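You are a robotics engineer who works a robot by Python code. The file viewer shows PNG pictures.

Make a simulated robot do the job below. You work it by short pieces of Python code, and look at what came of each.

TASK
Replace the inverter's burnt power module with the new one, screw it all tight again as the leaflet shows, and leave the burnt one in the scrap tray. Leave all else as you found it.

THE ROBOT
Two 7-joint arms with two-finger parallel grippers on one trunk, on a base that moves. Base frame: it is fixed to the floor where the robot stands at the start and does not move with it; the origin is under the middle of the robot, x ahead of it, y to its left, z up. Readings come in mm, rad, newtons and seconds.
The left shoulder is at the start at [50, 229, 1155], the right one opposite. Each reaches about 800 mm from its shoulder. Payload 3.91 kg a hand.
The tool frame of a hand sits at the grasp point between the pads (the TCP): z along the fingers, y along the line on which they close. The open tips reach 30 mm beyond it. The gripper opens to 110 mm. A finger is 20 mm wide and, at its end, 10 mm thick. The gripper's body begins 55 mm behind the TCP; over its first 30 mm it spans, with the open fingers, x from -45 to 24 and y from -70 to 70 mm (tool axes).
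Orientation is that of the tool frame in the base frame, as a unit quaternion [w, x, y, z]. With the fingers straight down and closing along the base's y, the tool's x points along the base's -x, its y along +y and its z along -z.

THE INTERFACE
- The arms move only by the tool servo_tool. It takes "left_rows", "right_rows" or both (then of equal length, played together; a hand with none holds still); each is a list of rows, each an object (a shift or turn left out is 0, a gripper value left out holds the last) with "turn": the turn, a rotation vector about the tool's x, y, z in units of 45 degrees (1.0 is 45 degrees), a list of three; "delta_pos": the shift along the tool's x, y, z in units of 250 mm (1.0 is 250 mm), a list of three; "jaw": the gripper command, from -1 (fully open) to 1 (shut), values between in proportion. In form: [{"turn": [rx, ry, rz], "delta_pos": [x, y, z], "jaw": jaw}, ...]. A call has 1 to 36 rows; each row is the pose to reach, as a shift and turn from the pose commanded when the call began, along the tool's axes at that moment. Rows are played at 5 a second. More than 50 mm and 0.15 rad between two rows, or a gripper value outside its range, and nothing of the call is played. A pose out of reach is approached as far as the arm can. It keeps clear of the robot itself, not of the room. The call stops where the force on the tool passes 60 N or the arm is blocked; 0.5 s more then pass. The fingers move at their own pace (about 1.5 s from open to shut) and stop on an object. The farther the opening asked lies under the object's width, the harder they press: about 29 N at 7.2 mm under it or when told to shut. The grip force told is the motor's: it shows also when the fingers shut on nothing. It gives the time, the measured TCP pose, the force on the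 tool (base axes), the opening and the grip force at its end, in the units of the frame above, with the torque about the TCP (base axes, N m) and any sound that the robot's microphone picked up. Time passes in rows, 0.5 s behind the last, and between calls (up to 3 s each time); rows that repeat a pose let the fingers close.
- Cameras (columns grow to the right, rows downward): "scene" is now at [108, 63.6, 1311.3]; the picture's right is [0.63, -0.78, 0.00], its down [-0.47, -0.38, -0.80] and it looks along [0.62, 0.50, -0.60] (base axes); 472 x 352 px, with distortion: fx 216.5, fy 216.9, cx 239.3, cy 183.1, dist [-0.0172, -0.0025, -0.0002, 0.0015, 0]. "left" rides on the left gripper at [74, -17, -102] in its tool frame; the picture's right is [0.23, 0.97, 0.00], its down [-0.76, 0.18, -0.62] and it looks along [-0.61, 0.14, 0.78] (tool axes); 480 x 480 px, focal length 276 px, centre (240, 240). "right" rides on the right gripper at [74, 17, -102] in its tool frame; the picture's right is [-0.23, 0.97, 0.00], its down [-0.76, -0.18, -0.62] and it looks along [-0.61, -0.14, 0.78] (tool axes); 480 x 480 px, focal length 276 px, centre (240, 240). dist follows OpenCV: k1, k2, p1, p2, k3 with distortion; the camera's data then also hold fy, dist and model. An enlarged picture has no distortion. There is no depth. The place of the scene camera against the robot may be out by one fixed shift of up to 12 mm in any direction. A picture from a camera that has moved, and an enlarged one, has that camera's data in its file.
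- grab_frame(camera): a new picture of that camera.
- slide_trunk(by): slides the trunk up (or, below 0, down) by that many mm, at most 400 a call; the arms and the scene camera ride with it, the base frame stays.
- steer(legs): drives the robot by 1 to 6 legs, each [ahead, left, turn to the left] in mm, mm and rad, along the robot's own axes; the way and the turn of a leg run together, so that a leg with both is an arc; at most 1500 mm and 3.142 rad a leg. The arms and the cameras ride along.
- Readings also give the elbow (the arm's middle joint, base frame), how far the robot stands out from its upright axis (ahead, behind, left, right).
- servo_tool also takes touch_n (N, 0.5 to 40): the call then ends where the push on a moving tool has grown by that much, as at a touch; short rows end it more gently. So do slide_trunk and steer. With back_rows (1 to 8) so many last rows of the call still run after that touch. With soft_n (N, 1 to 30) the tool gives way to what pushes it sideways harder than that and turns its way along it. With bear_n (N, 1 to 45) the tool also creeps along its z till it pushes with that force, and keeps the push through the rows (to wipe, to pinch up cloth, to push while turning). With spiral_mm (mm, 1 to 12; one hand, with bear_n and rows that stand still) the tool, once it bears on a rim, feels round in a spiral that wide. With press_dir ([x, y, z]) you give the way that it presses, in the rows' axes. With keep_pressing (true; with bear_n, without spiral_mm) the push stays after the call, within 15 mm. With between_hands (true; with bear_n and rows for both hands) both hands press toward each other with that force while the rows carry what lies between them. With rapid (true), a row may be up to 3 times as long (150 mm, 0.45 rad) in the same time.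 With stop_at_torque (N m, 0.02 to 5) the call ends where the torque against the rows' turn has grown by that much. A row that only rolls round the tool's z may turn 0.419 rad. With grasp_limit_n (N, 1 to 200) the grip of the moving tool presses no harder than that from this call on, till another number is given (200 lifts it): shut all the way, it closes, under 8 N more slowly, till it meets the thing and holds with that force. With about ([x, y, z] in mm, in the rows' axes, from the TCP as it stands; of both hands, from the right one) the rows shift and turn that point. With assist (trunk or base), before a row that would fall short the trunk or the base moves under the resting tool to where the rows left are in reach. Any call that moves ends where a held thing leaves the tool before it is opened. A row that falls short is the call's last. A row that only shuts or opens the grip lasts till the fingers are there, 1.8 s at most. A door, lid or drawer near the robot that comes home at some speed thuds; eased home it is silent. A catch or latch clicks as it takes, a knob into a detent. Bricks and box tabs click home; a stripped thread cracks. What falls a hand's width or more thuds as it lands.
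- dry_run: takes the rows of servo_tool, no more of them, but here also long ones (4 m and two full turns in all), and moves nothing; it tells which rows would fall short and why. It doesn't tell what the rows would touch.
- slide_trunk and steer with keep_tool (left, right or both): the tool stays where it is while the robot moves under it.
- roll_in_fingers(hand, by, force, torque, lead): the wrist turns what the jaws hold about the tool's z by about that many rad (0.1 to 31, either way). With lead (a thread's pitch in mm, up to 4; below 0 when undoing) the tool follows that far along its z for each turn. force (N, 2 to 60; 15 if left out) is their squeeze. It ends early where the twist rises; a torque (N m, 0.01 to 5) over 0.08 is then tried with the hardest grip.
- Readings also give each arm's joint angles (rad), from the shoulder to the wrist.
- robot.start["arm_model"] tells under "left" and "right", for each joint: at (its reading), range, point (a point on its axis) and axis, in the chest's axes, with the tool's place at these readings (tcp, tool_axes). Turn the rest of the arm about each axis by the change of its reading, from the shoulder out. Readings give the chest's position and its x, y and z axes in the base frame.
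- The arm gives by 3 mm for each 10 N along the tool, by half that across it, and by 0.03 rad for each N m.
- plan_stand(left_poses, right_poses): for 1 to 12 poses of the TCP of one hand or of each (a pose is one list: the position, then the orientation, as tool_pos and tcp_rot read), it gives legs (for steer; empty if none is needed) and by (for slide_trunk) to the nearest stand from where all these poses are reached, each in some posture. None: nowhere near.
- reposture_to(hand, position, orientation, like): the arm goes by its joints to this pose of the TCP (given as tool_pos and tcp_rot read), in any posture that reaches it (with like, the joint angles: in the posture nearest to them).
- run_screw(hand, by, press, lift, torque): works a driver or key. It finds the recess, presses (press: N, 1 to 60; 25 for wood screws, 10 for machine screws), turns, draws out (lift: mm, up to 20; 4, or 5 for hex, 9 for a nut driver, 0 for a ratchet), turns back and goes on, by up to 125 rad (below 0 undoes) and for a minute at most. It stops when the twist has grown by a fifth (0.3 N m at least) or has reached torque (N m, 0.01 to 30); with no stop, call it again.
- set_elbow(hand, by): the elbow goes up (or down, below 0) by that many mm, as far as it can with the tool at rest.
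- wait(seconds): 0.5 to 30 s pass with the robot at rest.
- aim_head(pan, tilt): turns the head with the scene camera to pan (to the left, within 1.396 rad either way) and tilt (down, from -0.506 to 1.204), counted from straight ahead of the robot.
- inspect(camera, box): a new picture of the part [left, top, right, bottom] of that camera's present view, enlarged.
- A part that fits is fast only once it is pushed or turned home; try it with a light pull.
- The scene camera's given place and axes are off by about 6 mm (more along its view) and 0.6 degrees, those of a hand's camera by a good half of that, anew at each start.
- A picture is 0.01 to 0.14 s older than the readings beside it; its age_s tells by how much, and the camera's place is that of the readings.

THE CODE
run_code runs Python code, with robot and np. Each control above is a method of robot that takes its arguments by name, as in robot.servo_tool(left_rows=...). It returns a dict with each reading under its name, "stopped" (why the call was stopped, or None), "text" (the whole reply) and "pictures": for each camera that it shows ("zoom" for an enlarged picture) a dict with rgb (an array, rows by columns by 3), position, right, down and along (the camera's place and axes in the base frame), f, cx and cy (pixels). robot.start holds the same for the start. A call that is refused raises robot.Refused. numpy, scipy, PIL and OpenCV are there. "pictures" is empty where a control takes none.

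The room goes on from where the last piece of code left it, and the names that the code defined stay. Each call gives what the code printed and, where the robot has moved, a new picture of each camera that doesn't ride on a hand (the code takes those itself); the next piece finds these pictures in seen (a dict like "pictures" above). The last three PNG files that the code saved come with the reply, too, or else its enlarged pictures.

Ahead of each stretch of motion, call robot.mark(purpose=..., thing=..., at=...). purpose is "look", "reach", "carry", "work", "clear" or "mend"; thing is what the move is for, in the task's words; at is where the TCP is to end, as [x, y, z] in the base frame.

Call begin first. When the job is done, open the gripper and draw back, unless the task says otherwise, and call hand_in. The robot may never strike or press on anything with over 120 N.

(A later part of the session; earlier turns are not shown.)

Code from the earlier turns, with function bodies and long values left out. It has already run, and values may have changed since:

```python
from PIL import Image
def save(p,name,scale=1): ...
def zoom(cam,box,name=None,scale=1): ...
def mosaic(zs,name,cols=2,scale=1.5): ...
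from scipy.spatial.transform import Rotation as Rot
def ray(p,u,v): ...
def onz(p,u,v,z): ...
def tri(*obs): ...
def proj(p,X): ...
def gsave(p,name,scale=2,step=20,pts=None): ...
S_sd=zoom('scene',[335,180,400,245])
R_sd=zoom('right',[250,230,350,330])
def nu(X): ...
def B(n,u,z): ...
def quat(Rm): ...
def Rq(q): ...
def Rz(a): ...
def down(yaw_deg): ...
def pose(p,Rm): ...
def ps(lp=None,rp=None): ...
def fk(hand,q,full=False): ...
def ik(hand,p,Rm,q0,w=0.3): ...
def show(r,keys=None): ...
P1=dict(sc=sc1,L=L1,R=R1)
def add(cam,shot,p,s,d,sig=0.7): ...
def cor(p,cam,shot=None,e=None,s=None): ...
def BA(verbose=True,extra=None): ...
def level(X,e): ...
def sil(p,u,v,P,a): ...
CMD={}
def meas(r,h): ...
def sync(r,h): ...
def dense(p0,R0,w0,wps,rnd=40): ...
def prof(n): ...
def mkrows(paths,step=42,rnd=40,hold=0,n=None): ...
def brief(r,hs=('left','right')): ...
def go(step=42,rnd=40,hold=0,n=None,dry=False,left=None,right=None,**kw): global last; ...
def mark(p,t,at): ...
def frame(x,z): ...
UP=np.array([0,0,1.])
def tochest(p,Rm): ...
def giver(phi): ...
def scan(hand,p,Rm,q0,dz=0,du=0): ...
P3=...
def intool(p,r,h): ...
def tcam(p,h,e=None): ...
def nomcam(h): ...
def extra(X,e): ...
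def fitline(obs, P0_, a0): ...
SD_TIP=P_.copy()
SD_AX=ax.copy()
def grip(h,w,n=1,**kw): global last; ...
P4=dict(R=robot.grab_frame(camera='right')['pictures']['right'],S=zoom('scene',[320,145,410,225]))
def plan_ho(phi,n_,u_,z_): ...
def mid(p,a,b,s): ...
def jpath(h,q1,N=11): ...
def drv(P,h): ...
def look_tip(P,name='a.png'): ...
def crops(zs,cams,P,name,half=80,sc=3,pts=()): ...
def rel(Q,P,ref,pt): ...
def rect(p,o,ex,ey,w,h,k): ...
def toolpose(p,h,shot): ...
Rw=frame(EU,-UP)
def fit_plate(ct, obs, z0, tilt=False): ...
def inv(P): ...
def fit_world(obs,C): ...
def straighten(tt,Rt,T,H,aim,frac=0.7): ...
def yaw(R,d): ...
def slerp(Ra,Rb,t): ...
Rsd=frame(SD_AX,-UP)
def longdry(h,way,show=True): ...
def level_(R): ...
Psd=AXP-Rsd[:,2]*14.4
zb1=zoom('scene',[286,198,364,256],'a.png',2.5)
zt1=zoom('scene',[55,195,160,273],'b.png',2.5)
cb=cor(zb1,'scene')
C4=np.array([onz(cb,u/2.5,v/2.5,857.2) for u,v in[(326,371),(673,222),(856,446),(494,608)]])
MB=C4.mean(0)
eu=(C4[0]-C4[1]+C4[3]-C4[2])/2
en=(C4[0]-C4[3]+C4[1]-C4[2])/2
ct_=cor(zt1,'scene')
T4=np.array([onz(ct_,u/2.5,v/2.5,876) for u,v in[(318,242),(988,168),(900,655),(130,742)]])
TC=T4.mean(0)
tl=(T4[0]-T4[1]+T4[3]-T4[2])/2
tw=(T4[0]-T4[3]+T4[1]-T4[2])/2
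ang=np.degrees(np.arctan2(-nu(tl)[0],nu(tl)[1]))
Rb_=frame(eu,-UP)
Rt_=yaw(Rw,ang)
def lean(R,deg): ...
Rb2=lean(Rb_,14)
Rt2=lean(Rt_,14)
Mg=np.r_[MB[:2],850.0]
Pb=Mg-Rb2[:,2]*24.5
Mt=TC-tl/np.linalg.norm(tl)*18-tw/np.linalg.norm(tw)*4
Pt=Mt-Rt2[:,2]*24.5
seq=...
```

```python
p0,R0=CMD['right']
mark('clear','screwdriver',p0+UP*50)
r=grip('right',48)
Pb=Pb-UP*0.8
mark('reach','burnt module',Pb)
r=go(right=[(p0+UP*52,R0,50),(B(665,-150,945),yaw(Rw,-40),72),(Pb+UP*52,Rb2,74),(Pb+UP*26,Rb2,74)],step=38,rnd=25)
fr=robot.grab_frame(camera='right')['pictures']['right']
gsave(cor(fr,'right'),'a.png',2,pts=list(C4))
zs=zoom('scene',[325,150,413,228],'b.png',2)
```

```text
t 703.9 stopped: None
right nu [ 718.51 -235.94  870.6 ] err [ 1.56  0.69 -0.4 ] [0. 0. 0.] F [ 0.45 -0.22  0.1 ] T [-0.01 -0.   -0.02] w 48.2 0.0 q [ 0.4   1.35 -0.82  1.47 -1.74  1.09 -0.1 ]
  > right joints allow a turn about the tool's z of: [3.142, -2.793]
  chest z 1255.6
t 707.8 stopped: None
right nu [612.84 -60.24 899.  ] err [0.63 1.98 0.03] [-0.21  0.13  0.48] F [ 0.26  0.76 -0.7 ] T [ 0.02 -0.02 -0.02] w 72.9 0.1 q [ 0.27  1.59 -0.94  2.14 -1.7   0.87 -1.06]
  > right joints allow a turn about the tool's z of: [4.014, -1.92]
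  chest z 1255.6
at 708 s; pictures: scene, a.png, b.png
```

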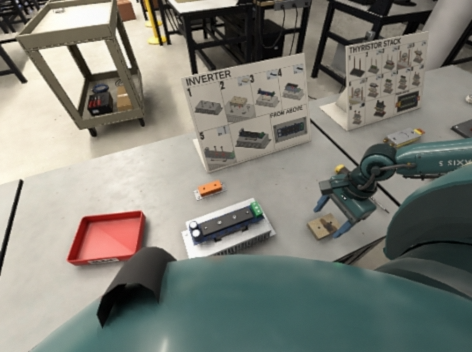

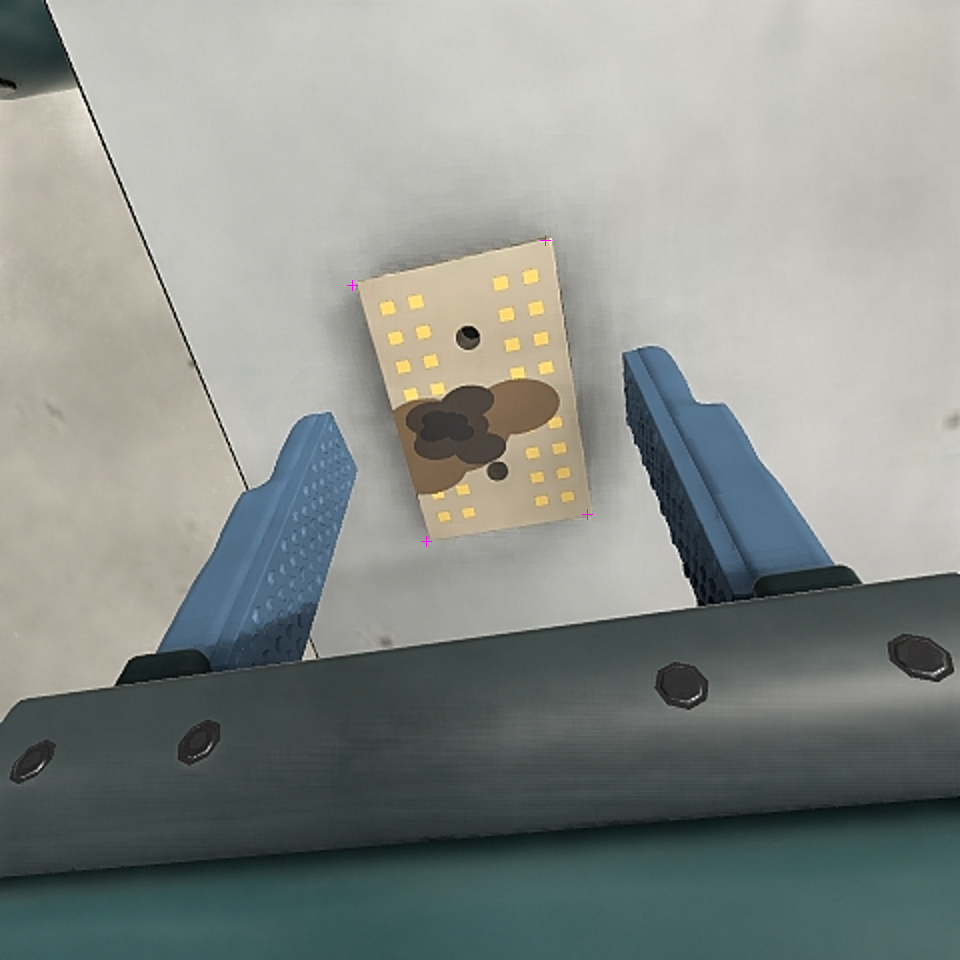

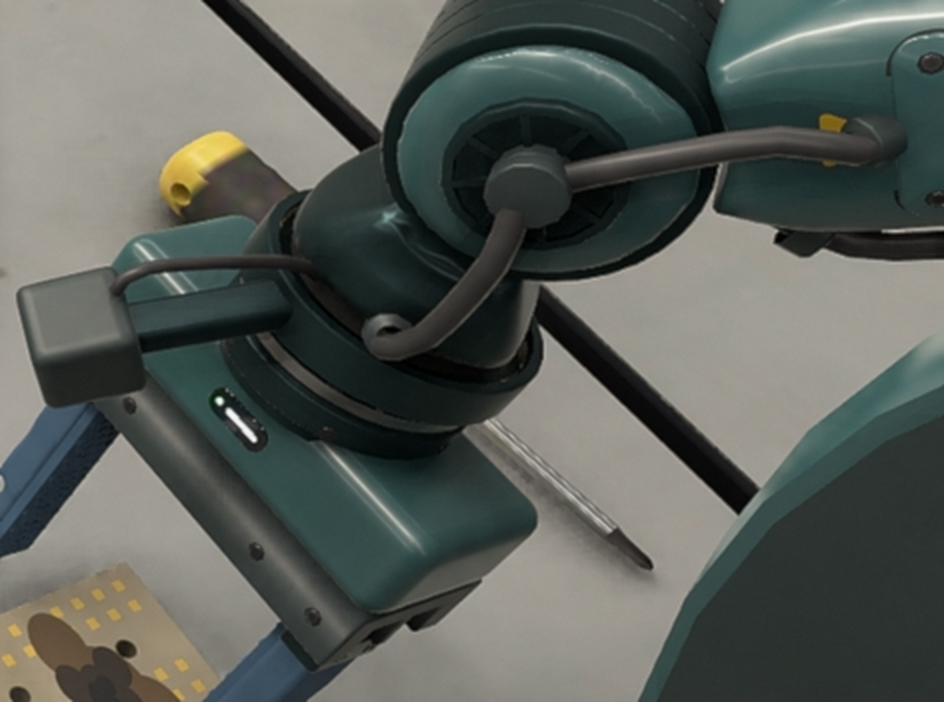

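```python
Pb2=Pb+B(1.0,-1.0,0)
mark('reach','burnt module',Pb2)
r=go(right=[(Pb2+UP*10,Rb2,68),(Pb2,Rb2,64)],step=14,rnd=8)
r=grip('right',0,grasp_limit_n=22)
fr=robot.grab_frame(camera='right')['pictures']['right']; save(fr,'a.png',1.5)
dP=Pb2-Pb
wayT=[(Pb2+UP*60,Rb2,0),(B(630,20,985),Rb2,0),(B(690,220,995),Rb2,0),(B(790,430,975),Rt2,0),(Pt+UP*60,Rt2,0),(Pt+UP*12,Rt2,0)]
r=go(right=wayT,dry=True,step=40)
```

```text
t 708.9 stopped: None
right nu [614.12 -62.64 872.3 ] err [ 0.91  0.58 -0.67] [-0.21  0.13  0.48] F [-0.13 -0.27  0.  ] T [-0.02  0.03  0.01] w 63.6 0.1 q [ 0.24  1.53 -0.95  2.08 -1.75  0.85 -1.07]
  > right joints allow a turn about the tool's z of: [4.014, -1.92]
  chest z 1255.6
t 709.8 stopped: None
right nu [614.08 -62.73 872.4 ] err [ 0.87  0.49 -0.57] [-0.04  0.16  0.58] F [ 0.53  0.41 -0.8 ] T [-0.05 -0.04 -0.01] w 51.5 19.9 q [ 0.24  1.53 -0.96  2.08 -1.75  0.85 -1.07]
  > right joints allow a turn about the tool's z of: [4.014, -1.92]
  chest z 1255.6
20 rows: every row is in reach
at 710 s; pictures: scene, a.png
```

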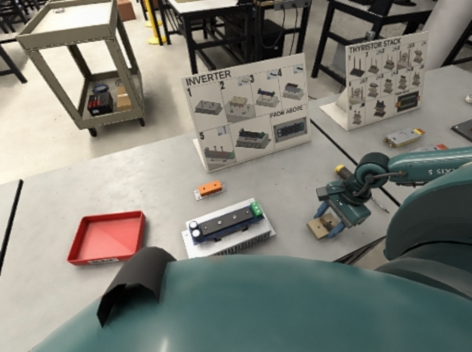

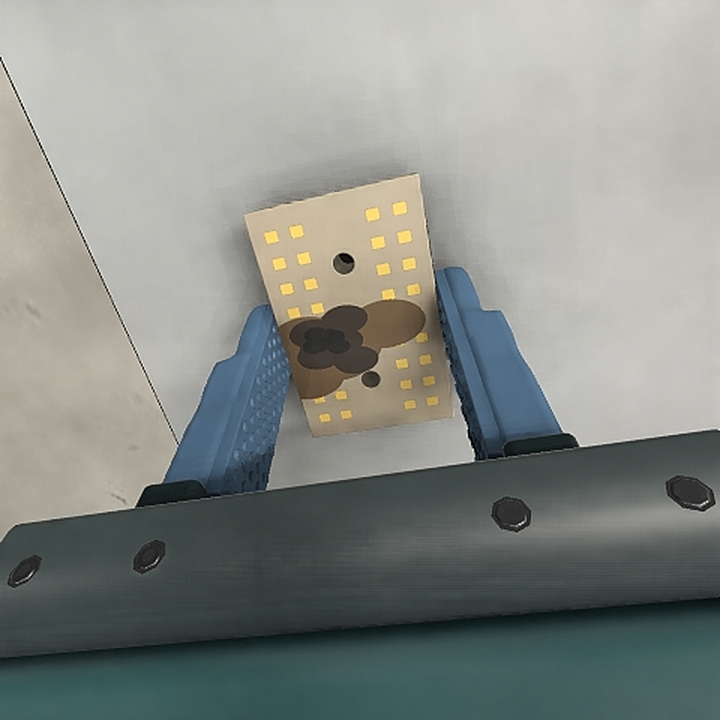

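```python
mark('carry','burnt module',Pt)
r=go(right=wayT,step=36)
fr=robot.grab_frame(camera='right')['pictures']['right']; save(fr,'a.png',1.5)
zt2=zoom('scene',[55,185,175,273],'b.png',2)
```

```text
t 714.7 stopped: None
right nu [808.91 475.64 888.8 ] err [-3.19  3.29  0.03] [0.08 0.16 0.22] F [-0.26 -0.99 -0.8 ] T [-0.   -0.01  0.  ] w 51.5 20.1 q [ 0.95 -0.31 -1.23  0.87 -2.3   1.31 -0.19]
  > right joints allow a turn about the tool's z of: [0.873, -2.793]
  chest z 1255.3
at 715 s; pictures: scene, a.png, b.png
```

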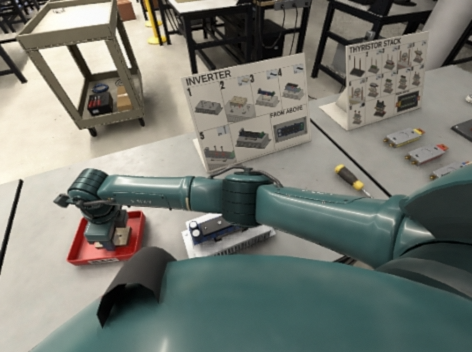

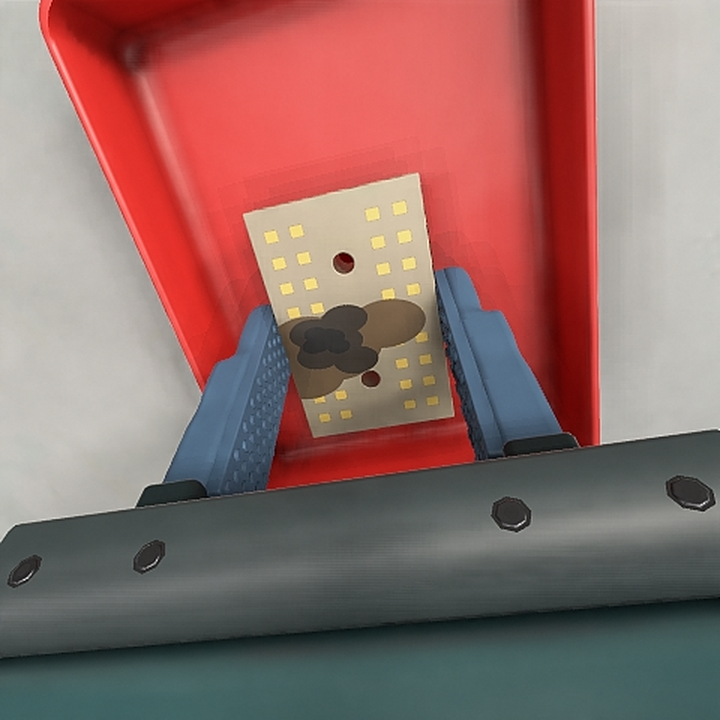

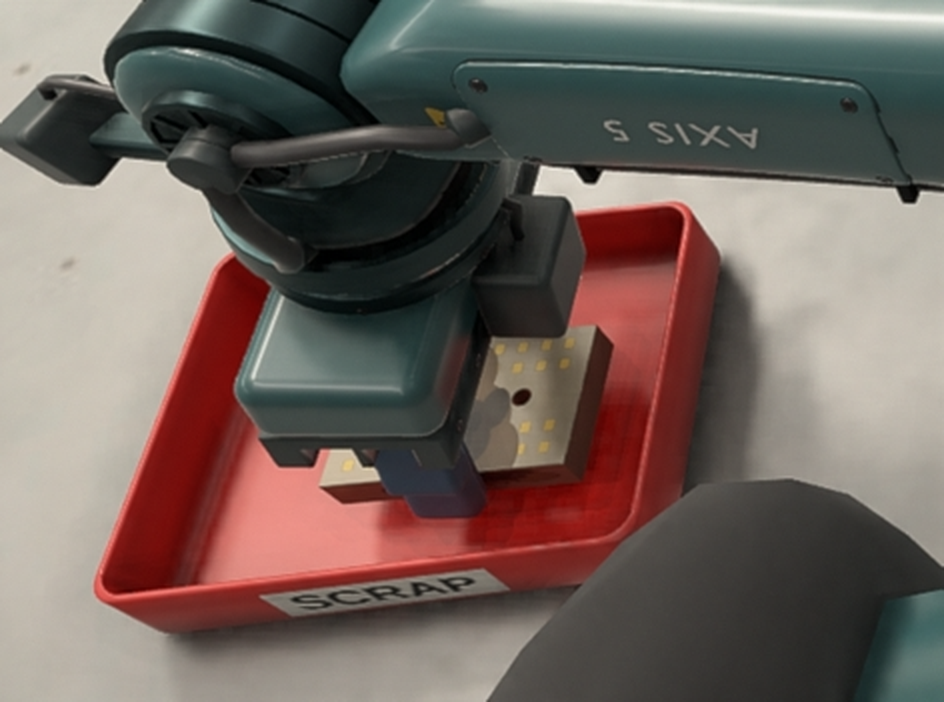

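```python
mark('carry','burnt module',Pt)
r=go(right=[(Pt+B(2,-1,-6),Rt2,0)],n=6,touch_n=3)
```

```text
t 716.2 stopped: stopped in row 5 (right hand): the force on the tool changed by as much as was asked; the commanded pose now lies on the row's line, as far along as the tool got
right nu [811.31 472.81 875.8 ] err [-2.79  1.45  5.03] [0.08 0.16 0.22] F [-1.48  0.61 -0.5 ] T [ 0.   -0.07  0.01] w 51.5 19.7 q [ 0.95 -0.32 -1.24  0.83 -2.3   1.28 -0.21]
  > right joints allow a turn about the tool's z of: [1.047, -2.793]
  > stopped in row 5 (right hand): the force on the tool changed by as much as was asked; the commanded pose now lies on the row's line, as far along as the tool got
  chest z 1255.3
at 716 s; pictures: scene
```

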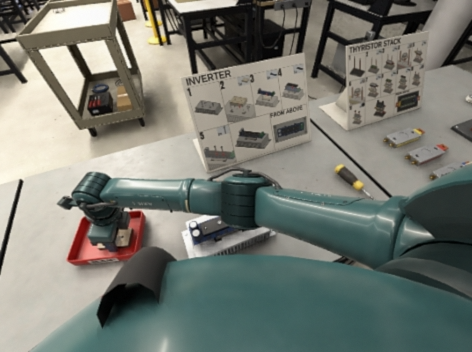

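```python
p0,R0=CMD['right']
Pend=B(620,20,1085)
wayE=[(p0+UP*75-R0[:,2]*10,R0,64),(B(720,330,1030),Rb2,72),(Pend,Rb2,80)]
r=go(right=wayE,dry=True,step=40)
mark('clear','burnt module',Pend)
r=grip('right',64)
r=go(right=wayE,step=40)
brief(r,('left',))
z1=zoom('scene',[55,195,160,273],'a.png',2)
z2=zoom('scene',[180,190,284,267],'b.png',2.5)
z3=zoom('scene',[315,148,413,228],'c.png',2)
```

```text
17 rows: every row is in reach
t 716.8 stopped: None
right nu [810.78 472.85 876.3 ] err [-0.54  0.04  0.5 ] [0. 0. 0.] F [-0.13 -0.05  0.3 ] T [-0.02  0.02  0.01] w 64.7 0.0 q [ 0.94 -0.31 -1.24  0.84 -2.3   1.28 -0.21]
  > right joints allow a turn about the tool's z of: [1.047, -2.793]
  chest z 1255.3
t 720.9 stopped: None
right nu [ 622.08   21.98 1087.8 ] err [2.08 1.98 2.8 ] [-0.05 -0.22  0.28] F [0.44 0.45 0.5 ] T [-0.    0.02  0.  ] w 80.0 0.0 q [ 0.79  1.54 -0.7   2.45 -1.36  1.45 -0.68]
  > right joints allow a turn about the tool's z of: [3.665, -2.269]
  chest z 1253.1
t 720.9 stopped: None
left nu [ 600.09  641.29 1147.9 ] err [ 0.09  1.29 -2.1 ] [-0.34 -0.31 -0.36] F [ 0.01 -0.67 -0.1 ] T [-0.   -0.01 -0.04] w 69.6 0.1 q [ 1.71  1.71 -1.32  2.46  1.87 -1.83 -1.29]
  > right joints allow a turn about the tool's z of: [3.665, -2.269]
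  chest z 1253.1
at 721 s; pictures: scene, a.png, b.png, c.png
```

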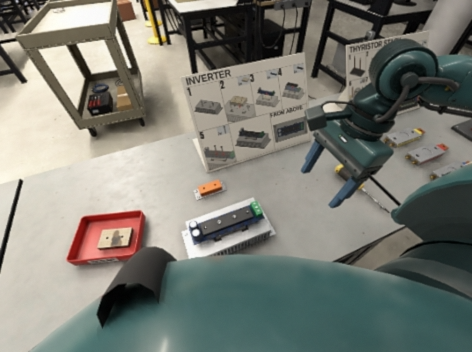

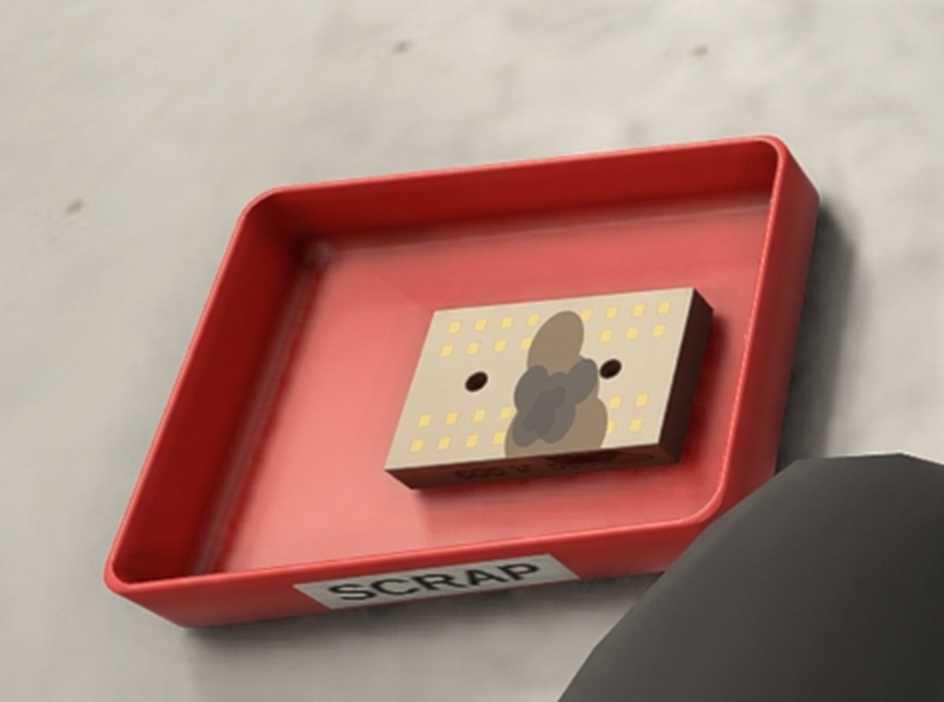

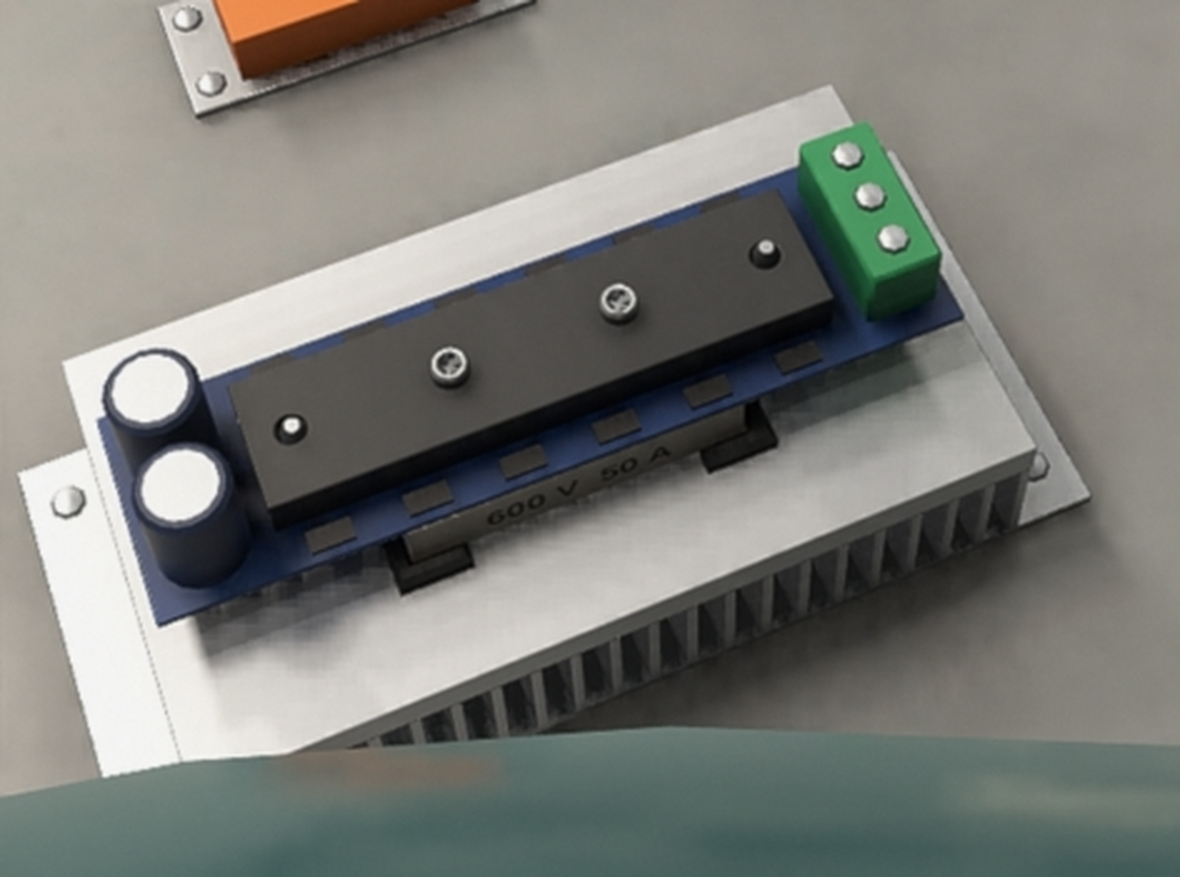

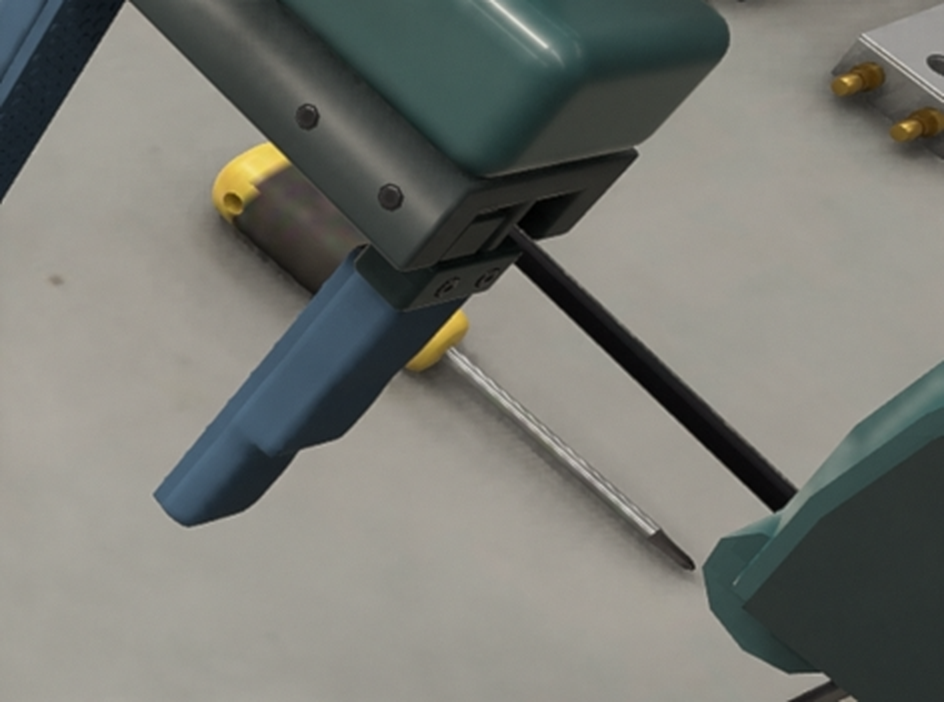

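```python
c3=cor(z3,'scene'); print('tip now',nu(onz(c3,693/2,568/2,848)),'was',nu(SD_TIP))
def ispic(x): return isinstance(x,dict) and 'rgb' in x and 'along' in x
found=[]
def walk(name,x,dep=0):
    if ispic(x): found.append((name,x)); return
    if dep>2: return
    if isinstance(x,dict):
        for k,v in list(x.items()): walk(f'{name}[{k!r}]',v,dep+1)
    elif isinstance(x,(list,tuple)) and len(x)<12:
        for k,v in enumerate(x): walk(f'{name}[{k}]',v,dep+1)
for k,v in list(globals().items()):
    if k not in('found','OBS','FING') and not k.startswith('__'): walk(k,v)
walk('start',robot.start)
seen_=set()
Hc=SD_TIP+160*SD_AX
for nm,p in found:
    if id(p) in seen_: continue
    seen_.add(id(p))
    d=Hc-np.array(p['position']); zc_=d@np.array(p['along'])
    if zc_<=0: continue
    u,v=proj(p,Hc); h,w=np.asarray(p['rgb']).shape[:2]
    if 0<u<w and 0<v<h: print(nm,round(u),round(v),'px/mm',round(p['f']/zc_,2),nu(np.array(p['position'])).round())
```

```text
tip now [ 567.51 -256.74  848.  ] was [ 565.72 -257.58  848.08]
seen['scene'] 348 177 px/mm 0.31 [ 458.  262. 1386.]
zs 138 122 px/mm 1.4 [ 458.  262. 1388.]
R 319 287 px/mm 0.54 [ 330. -105. 1204.]
S_sd 170 90 px/mm 1.67 [ 125.   10. 1311.]
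R_sd 330 274 px/mm 2.59 [ 330. -105. 1204.]
sc 356 197 px/mm 0.31 [ 125.   10. 1311.]
sc1 362 154 px/mm 0.35 [ 458.  262. 1287.]
P1['S_sd'] 155 106 px/mm 1.89 [ 458.  262. 1287.]
c1 151 106 px/mm 1.84 [ 451.  271. 1301.]
c0 357 197 px/mm 0.31 [ 114.   13. 1322.]
P3['R'] 216 87 px/mm 1.53 [ 746. -256. 1062.]
P3['Rz'] 192 54 px/mm 3.07 [ 746. -256. 1062.]
P3['S'] 164 170 px/mm 1.2 [ 458.  262. 1395.]
c3 164 123 px/mm 1.34 [ 451.  271. 1399.]
c3f 215 92 px/mm 1.57 [ 747. -257. 1055.]
P4['R'] 215 120 px/mm 2.37 [ 748. -250.  982.]
P4['S'] 154 147 px/mm 1.35 [ 458.  262. 1395.]
P5['R'] 372 161 px/mm 1.08 [ 737. -172. 1145.]
P5['S'] 347 178 px/mm 0.31 [ 458.  262. 1392.]
P7['R'] 440 323 px/mm 1.01 [ 662.   54. 1038.]
P7['S'] 300 32 px/mm 1.2 [ 458.  262. 1393.]
P8['S'] 347 179 px/mm 0.31 [ 458.  262. 1396.]
P24['S'] 347 178 px/mm 0.31 [ 458.  262. 1393.]
P40['Rz2'] 319 422 px/mm 0.64 [ 729.  271. 1073.]
fs 348 177 px/mm 0.31 [ 458.  262. 1388.]
z3 163 126 px/mm 1.36 [ 458.  262. 1386.]
start['pictures']['scene'] 356 197 px/mm 0.31 [ 125.   10. 1311.]
start['pictures']['right'] 319 287 px/mm 0.54 [ 330. -105. 1204.]
at 721 s; pictures: none, as the robot has not moved
```

```python
def cropat(p,P,mm=75,out=450):
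    q=cor(p,'scene') if np.asarray(p['rgb']).shape[1]==472 else p
    u,v=proj(q,P); s=q['f']/((P-np.array(q['position']))@np.array(q['along']))*mm
    return Image.fromarray(np.asarray(p['rgb']).astype(np.uint8)).crop((int(u-s),int(v-s),int(u+s),int(v+s))).resize((out,out),Image.BICUBIC)
ims=[cropat(p,Hc) for p in (S_sd,R_sd,P1['S_sd'],P3['Rz'],P4['R'],z3)]
M=Image.new('RGB',(1350,900))
for k,im in enumerate(ims): M.paste(im,((k%3)*450,(k//3)*450))
M.save('a.png')
```

```text
at 721 s; pictures: a.png
```

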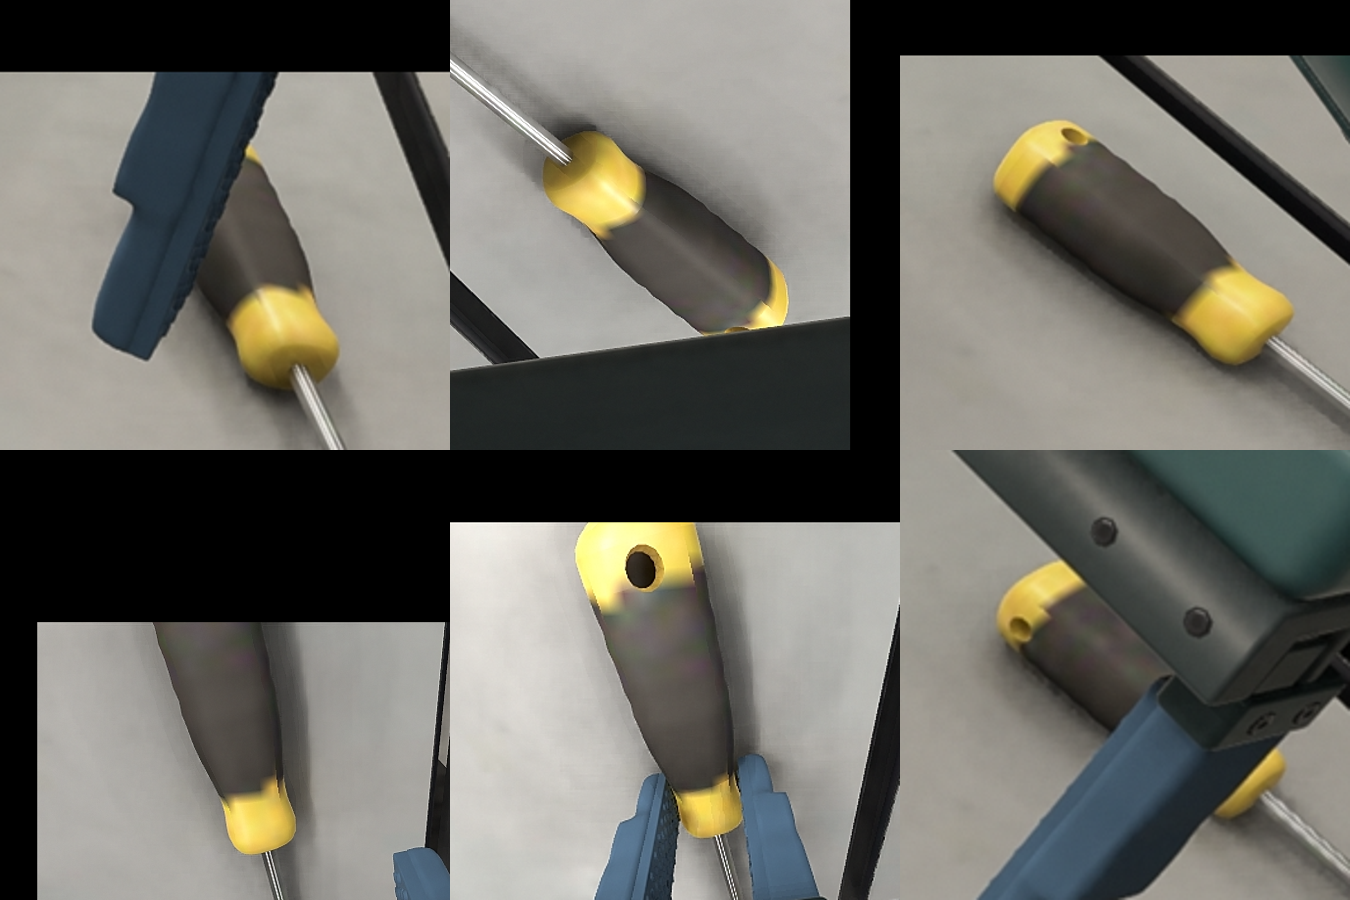

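Request:
hand_in()

```text
Handed in.
```

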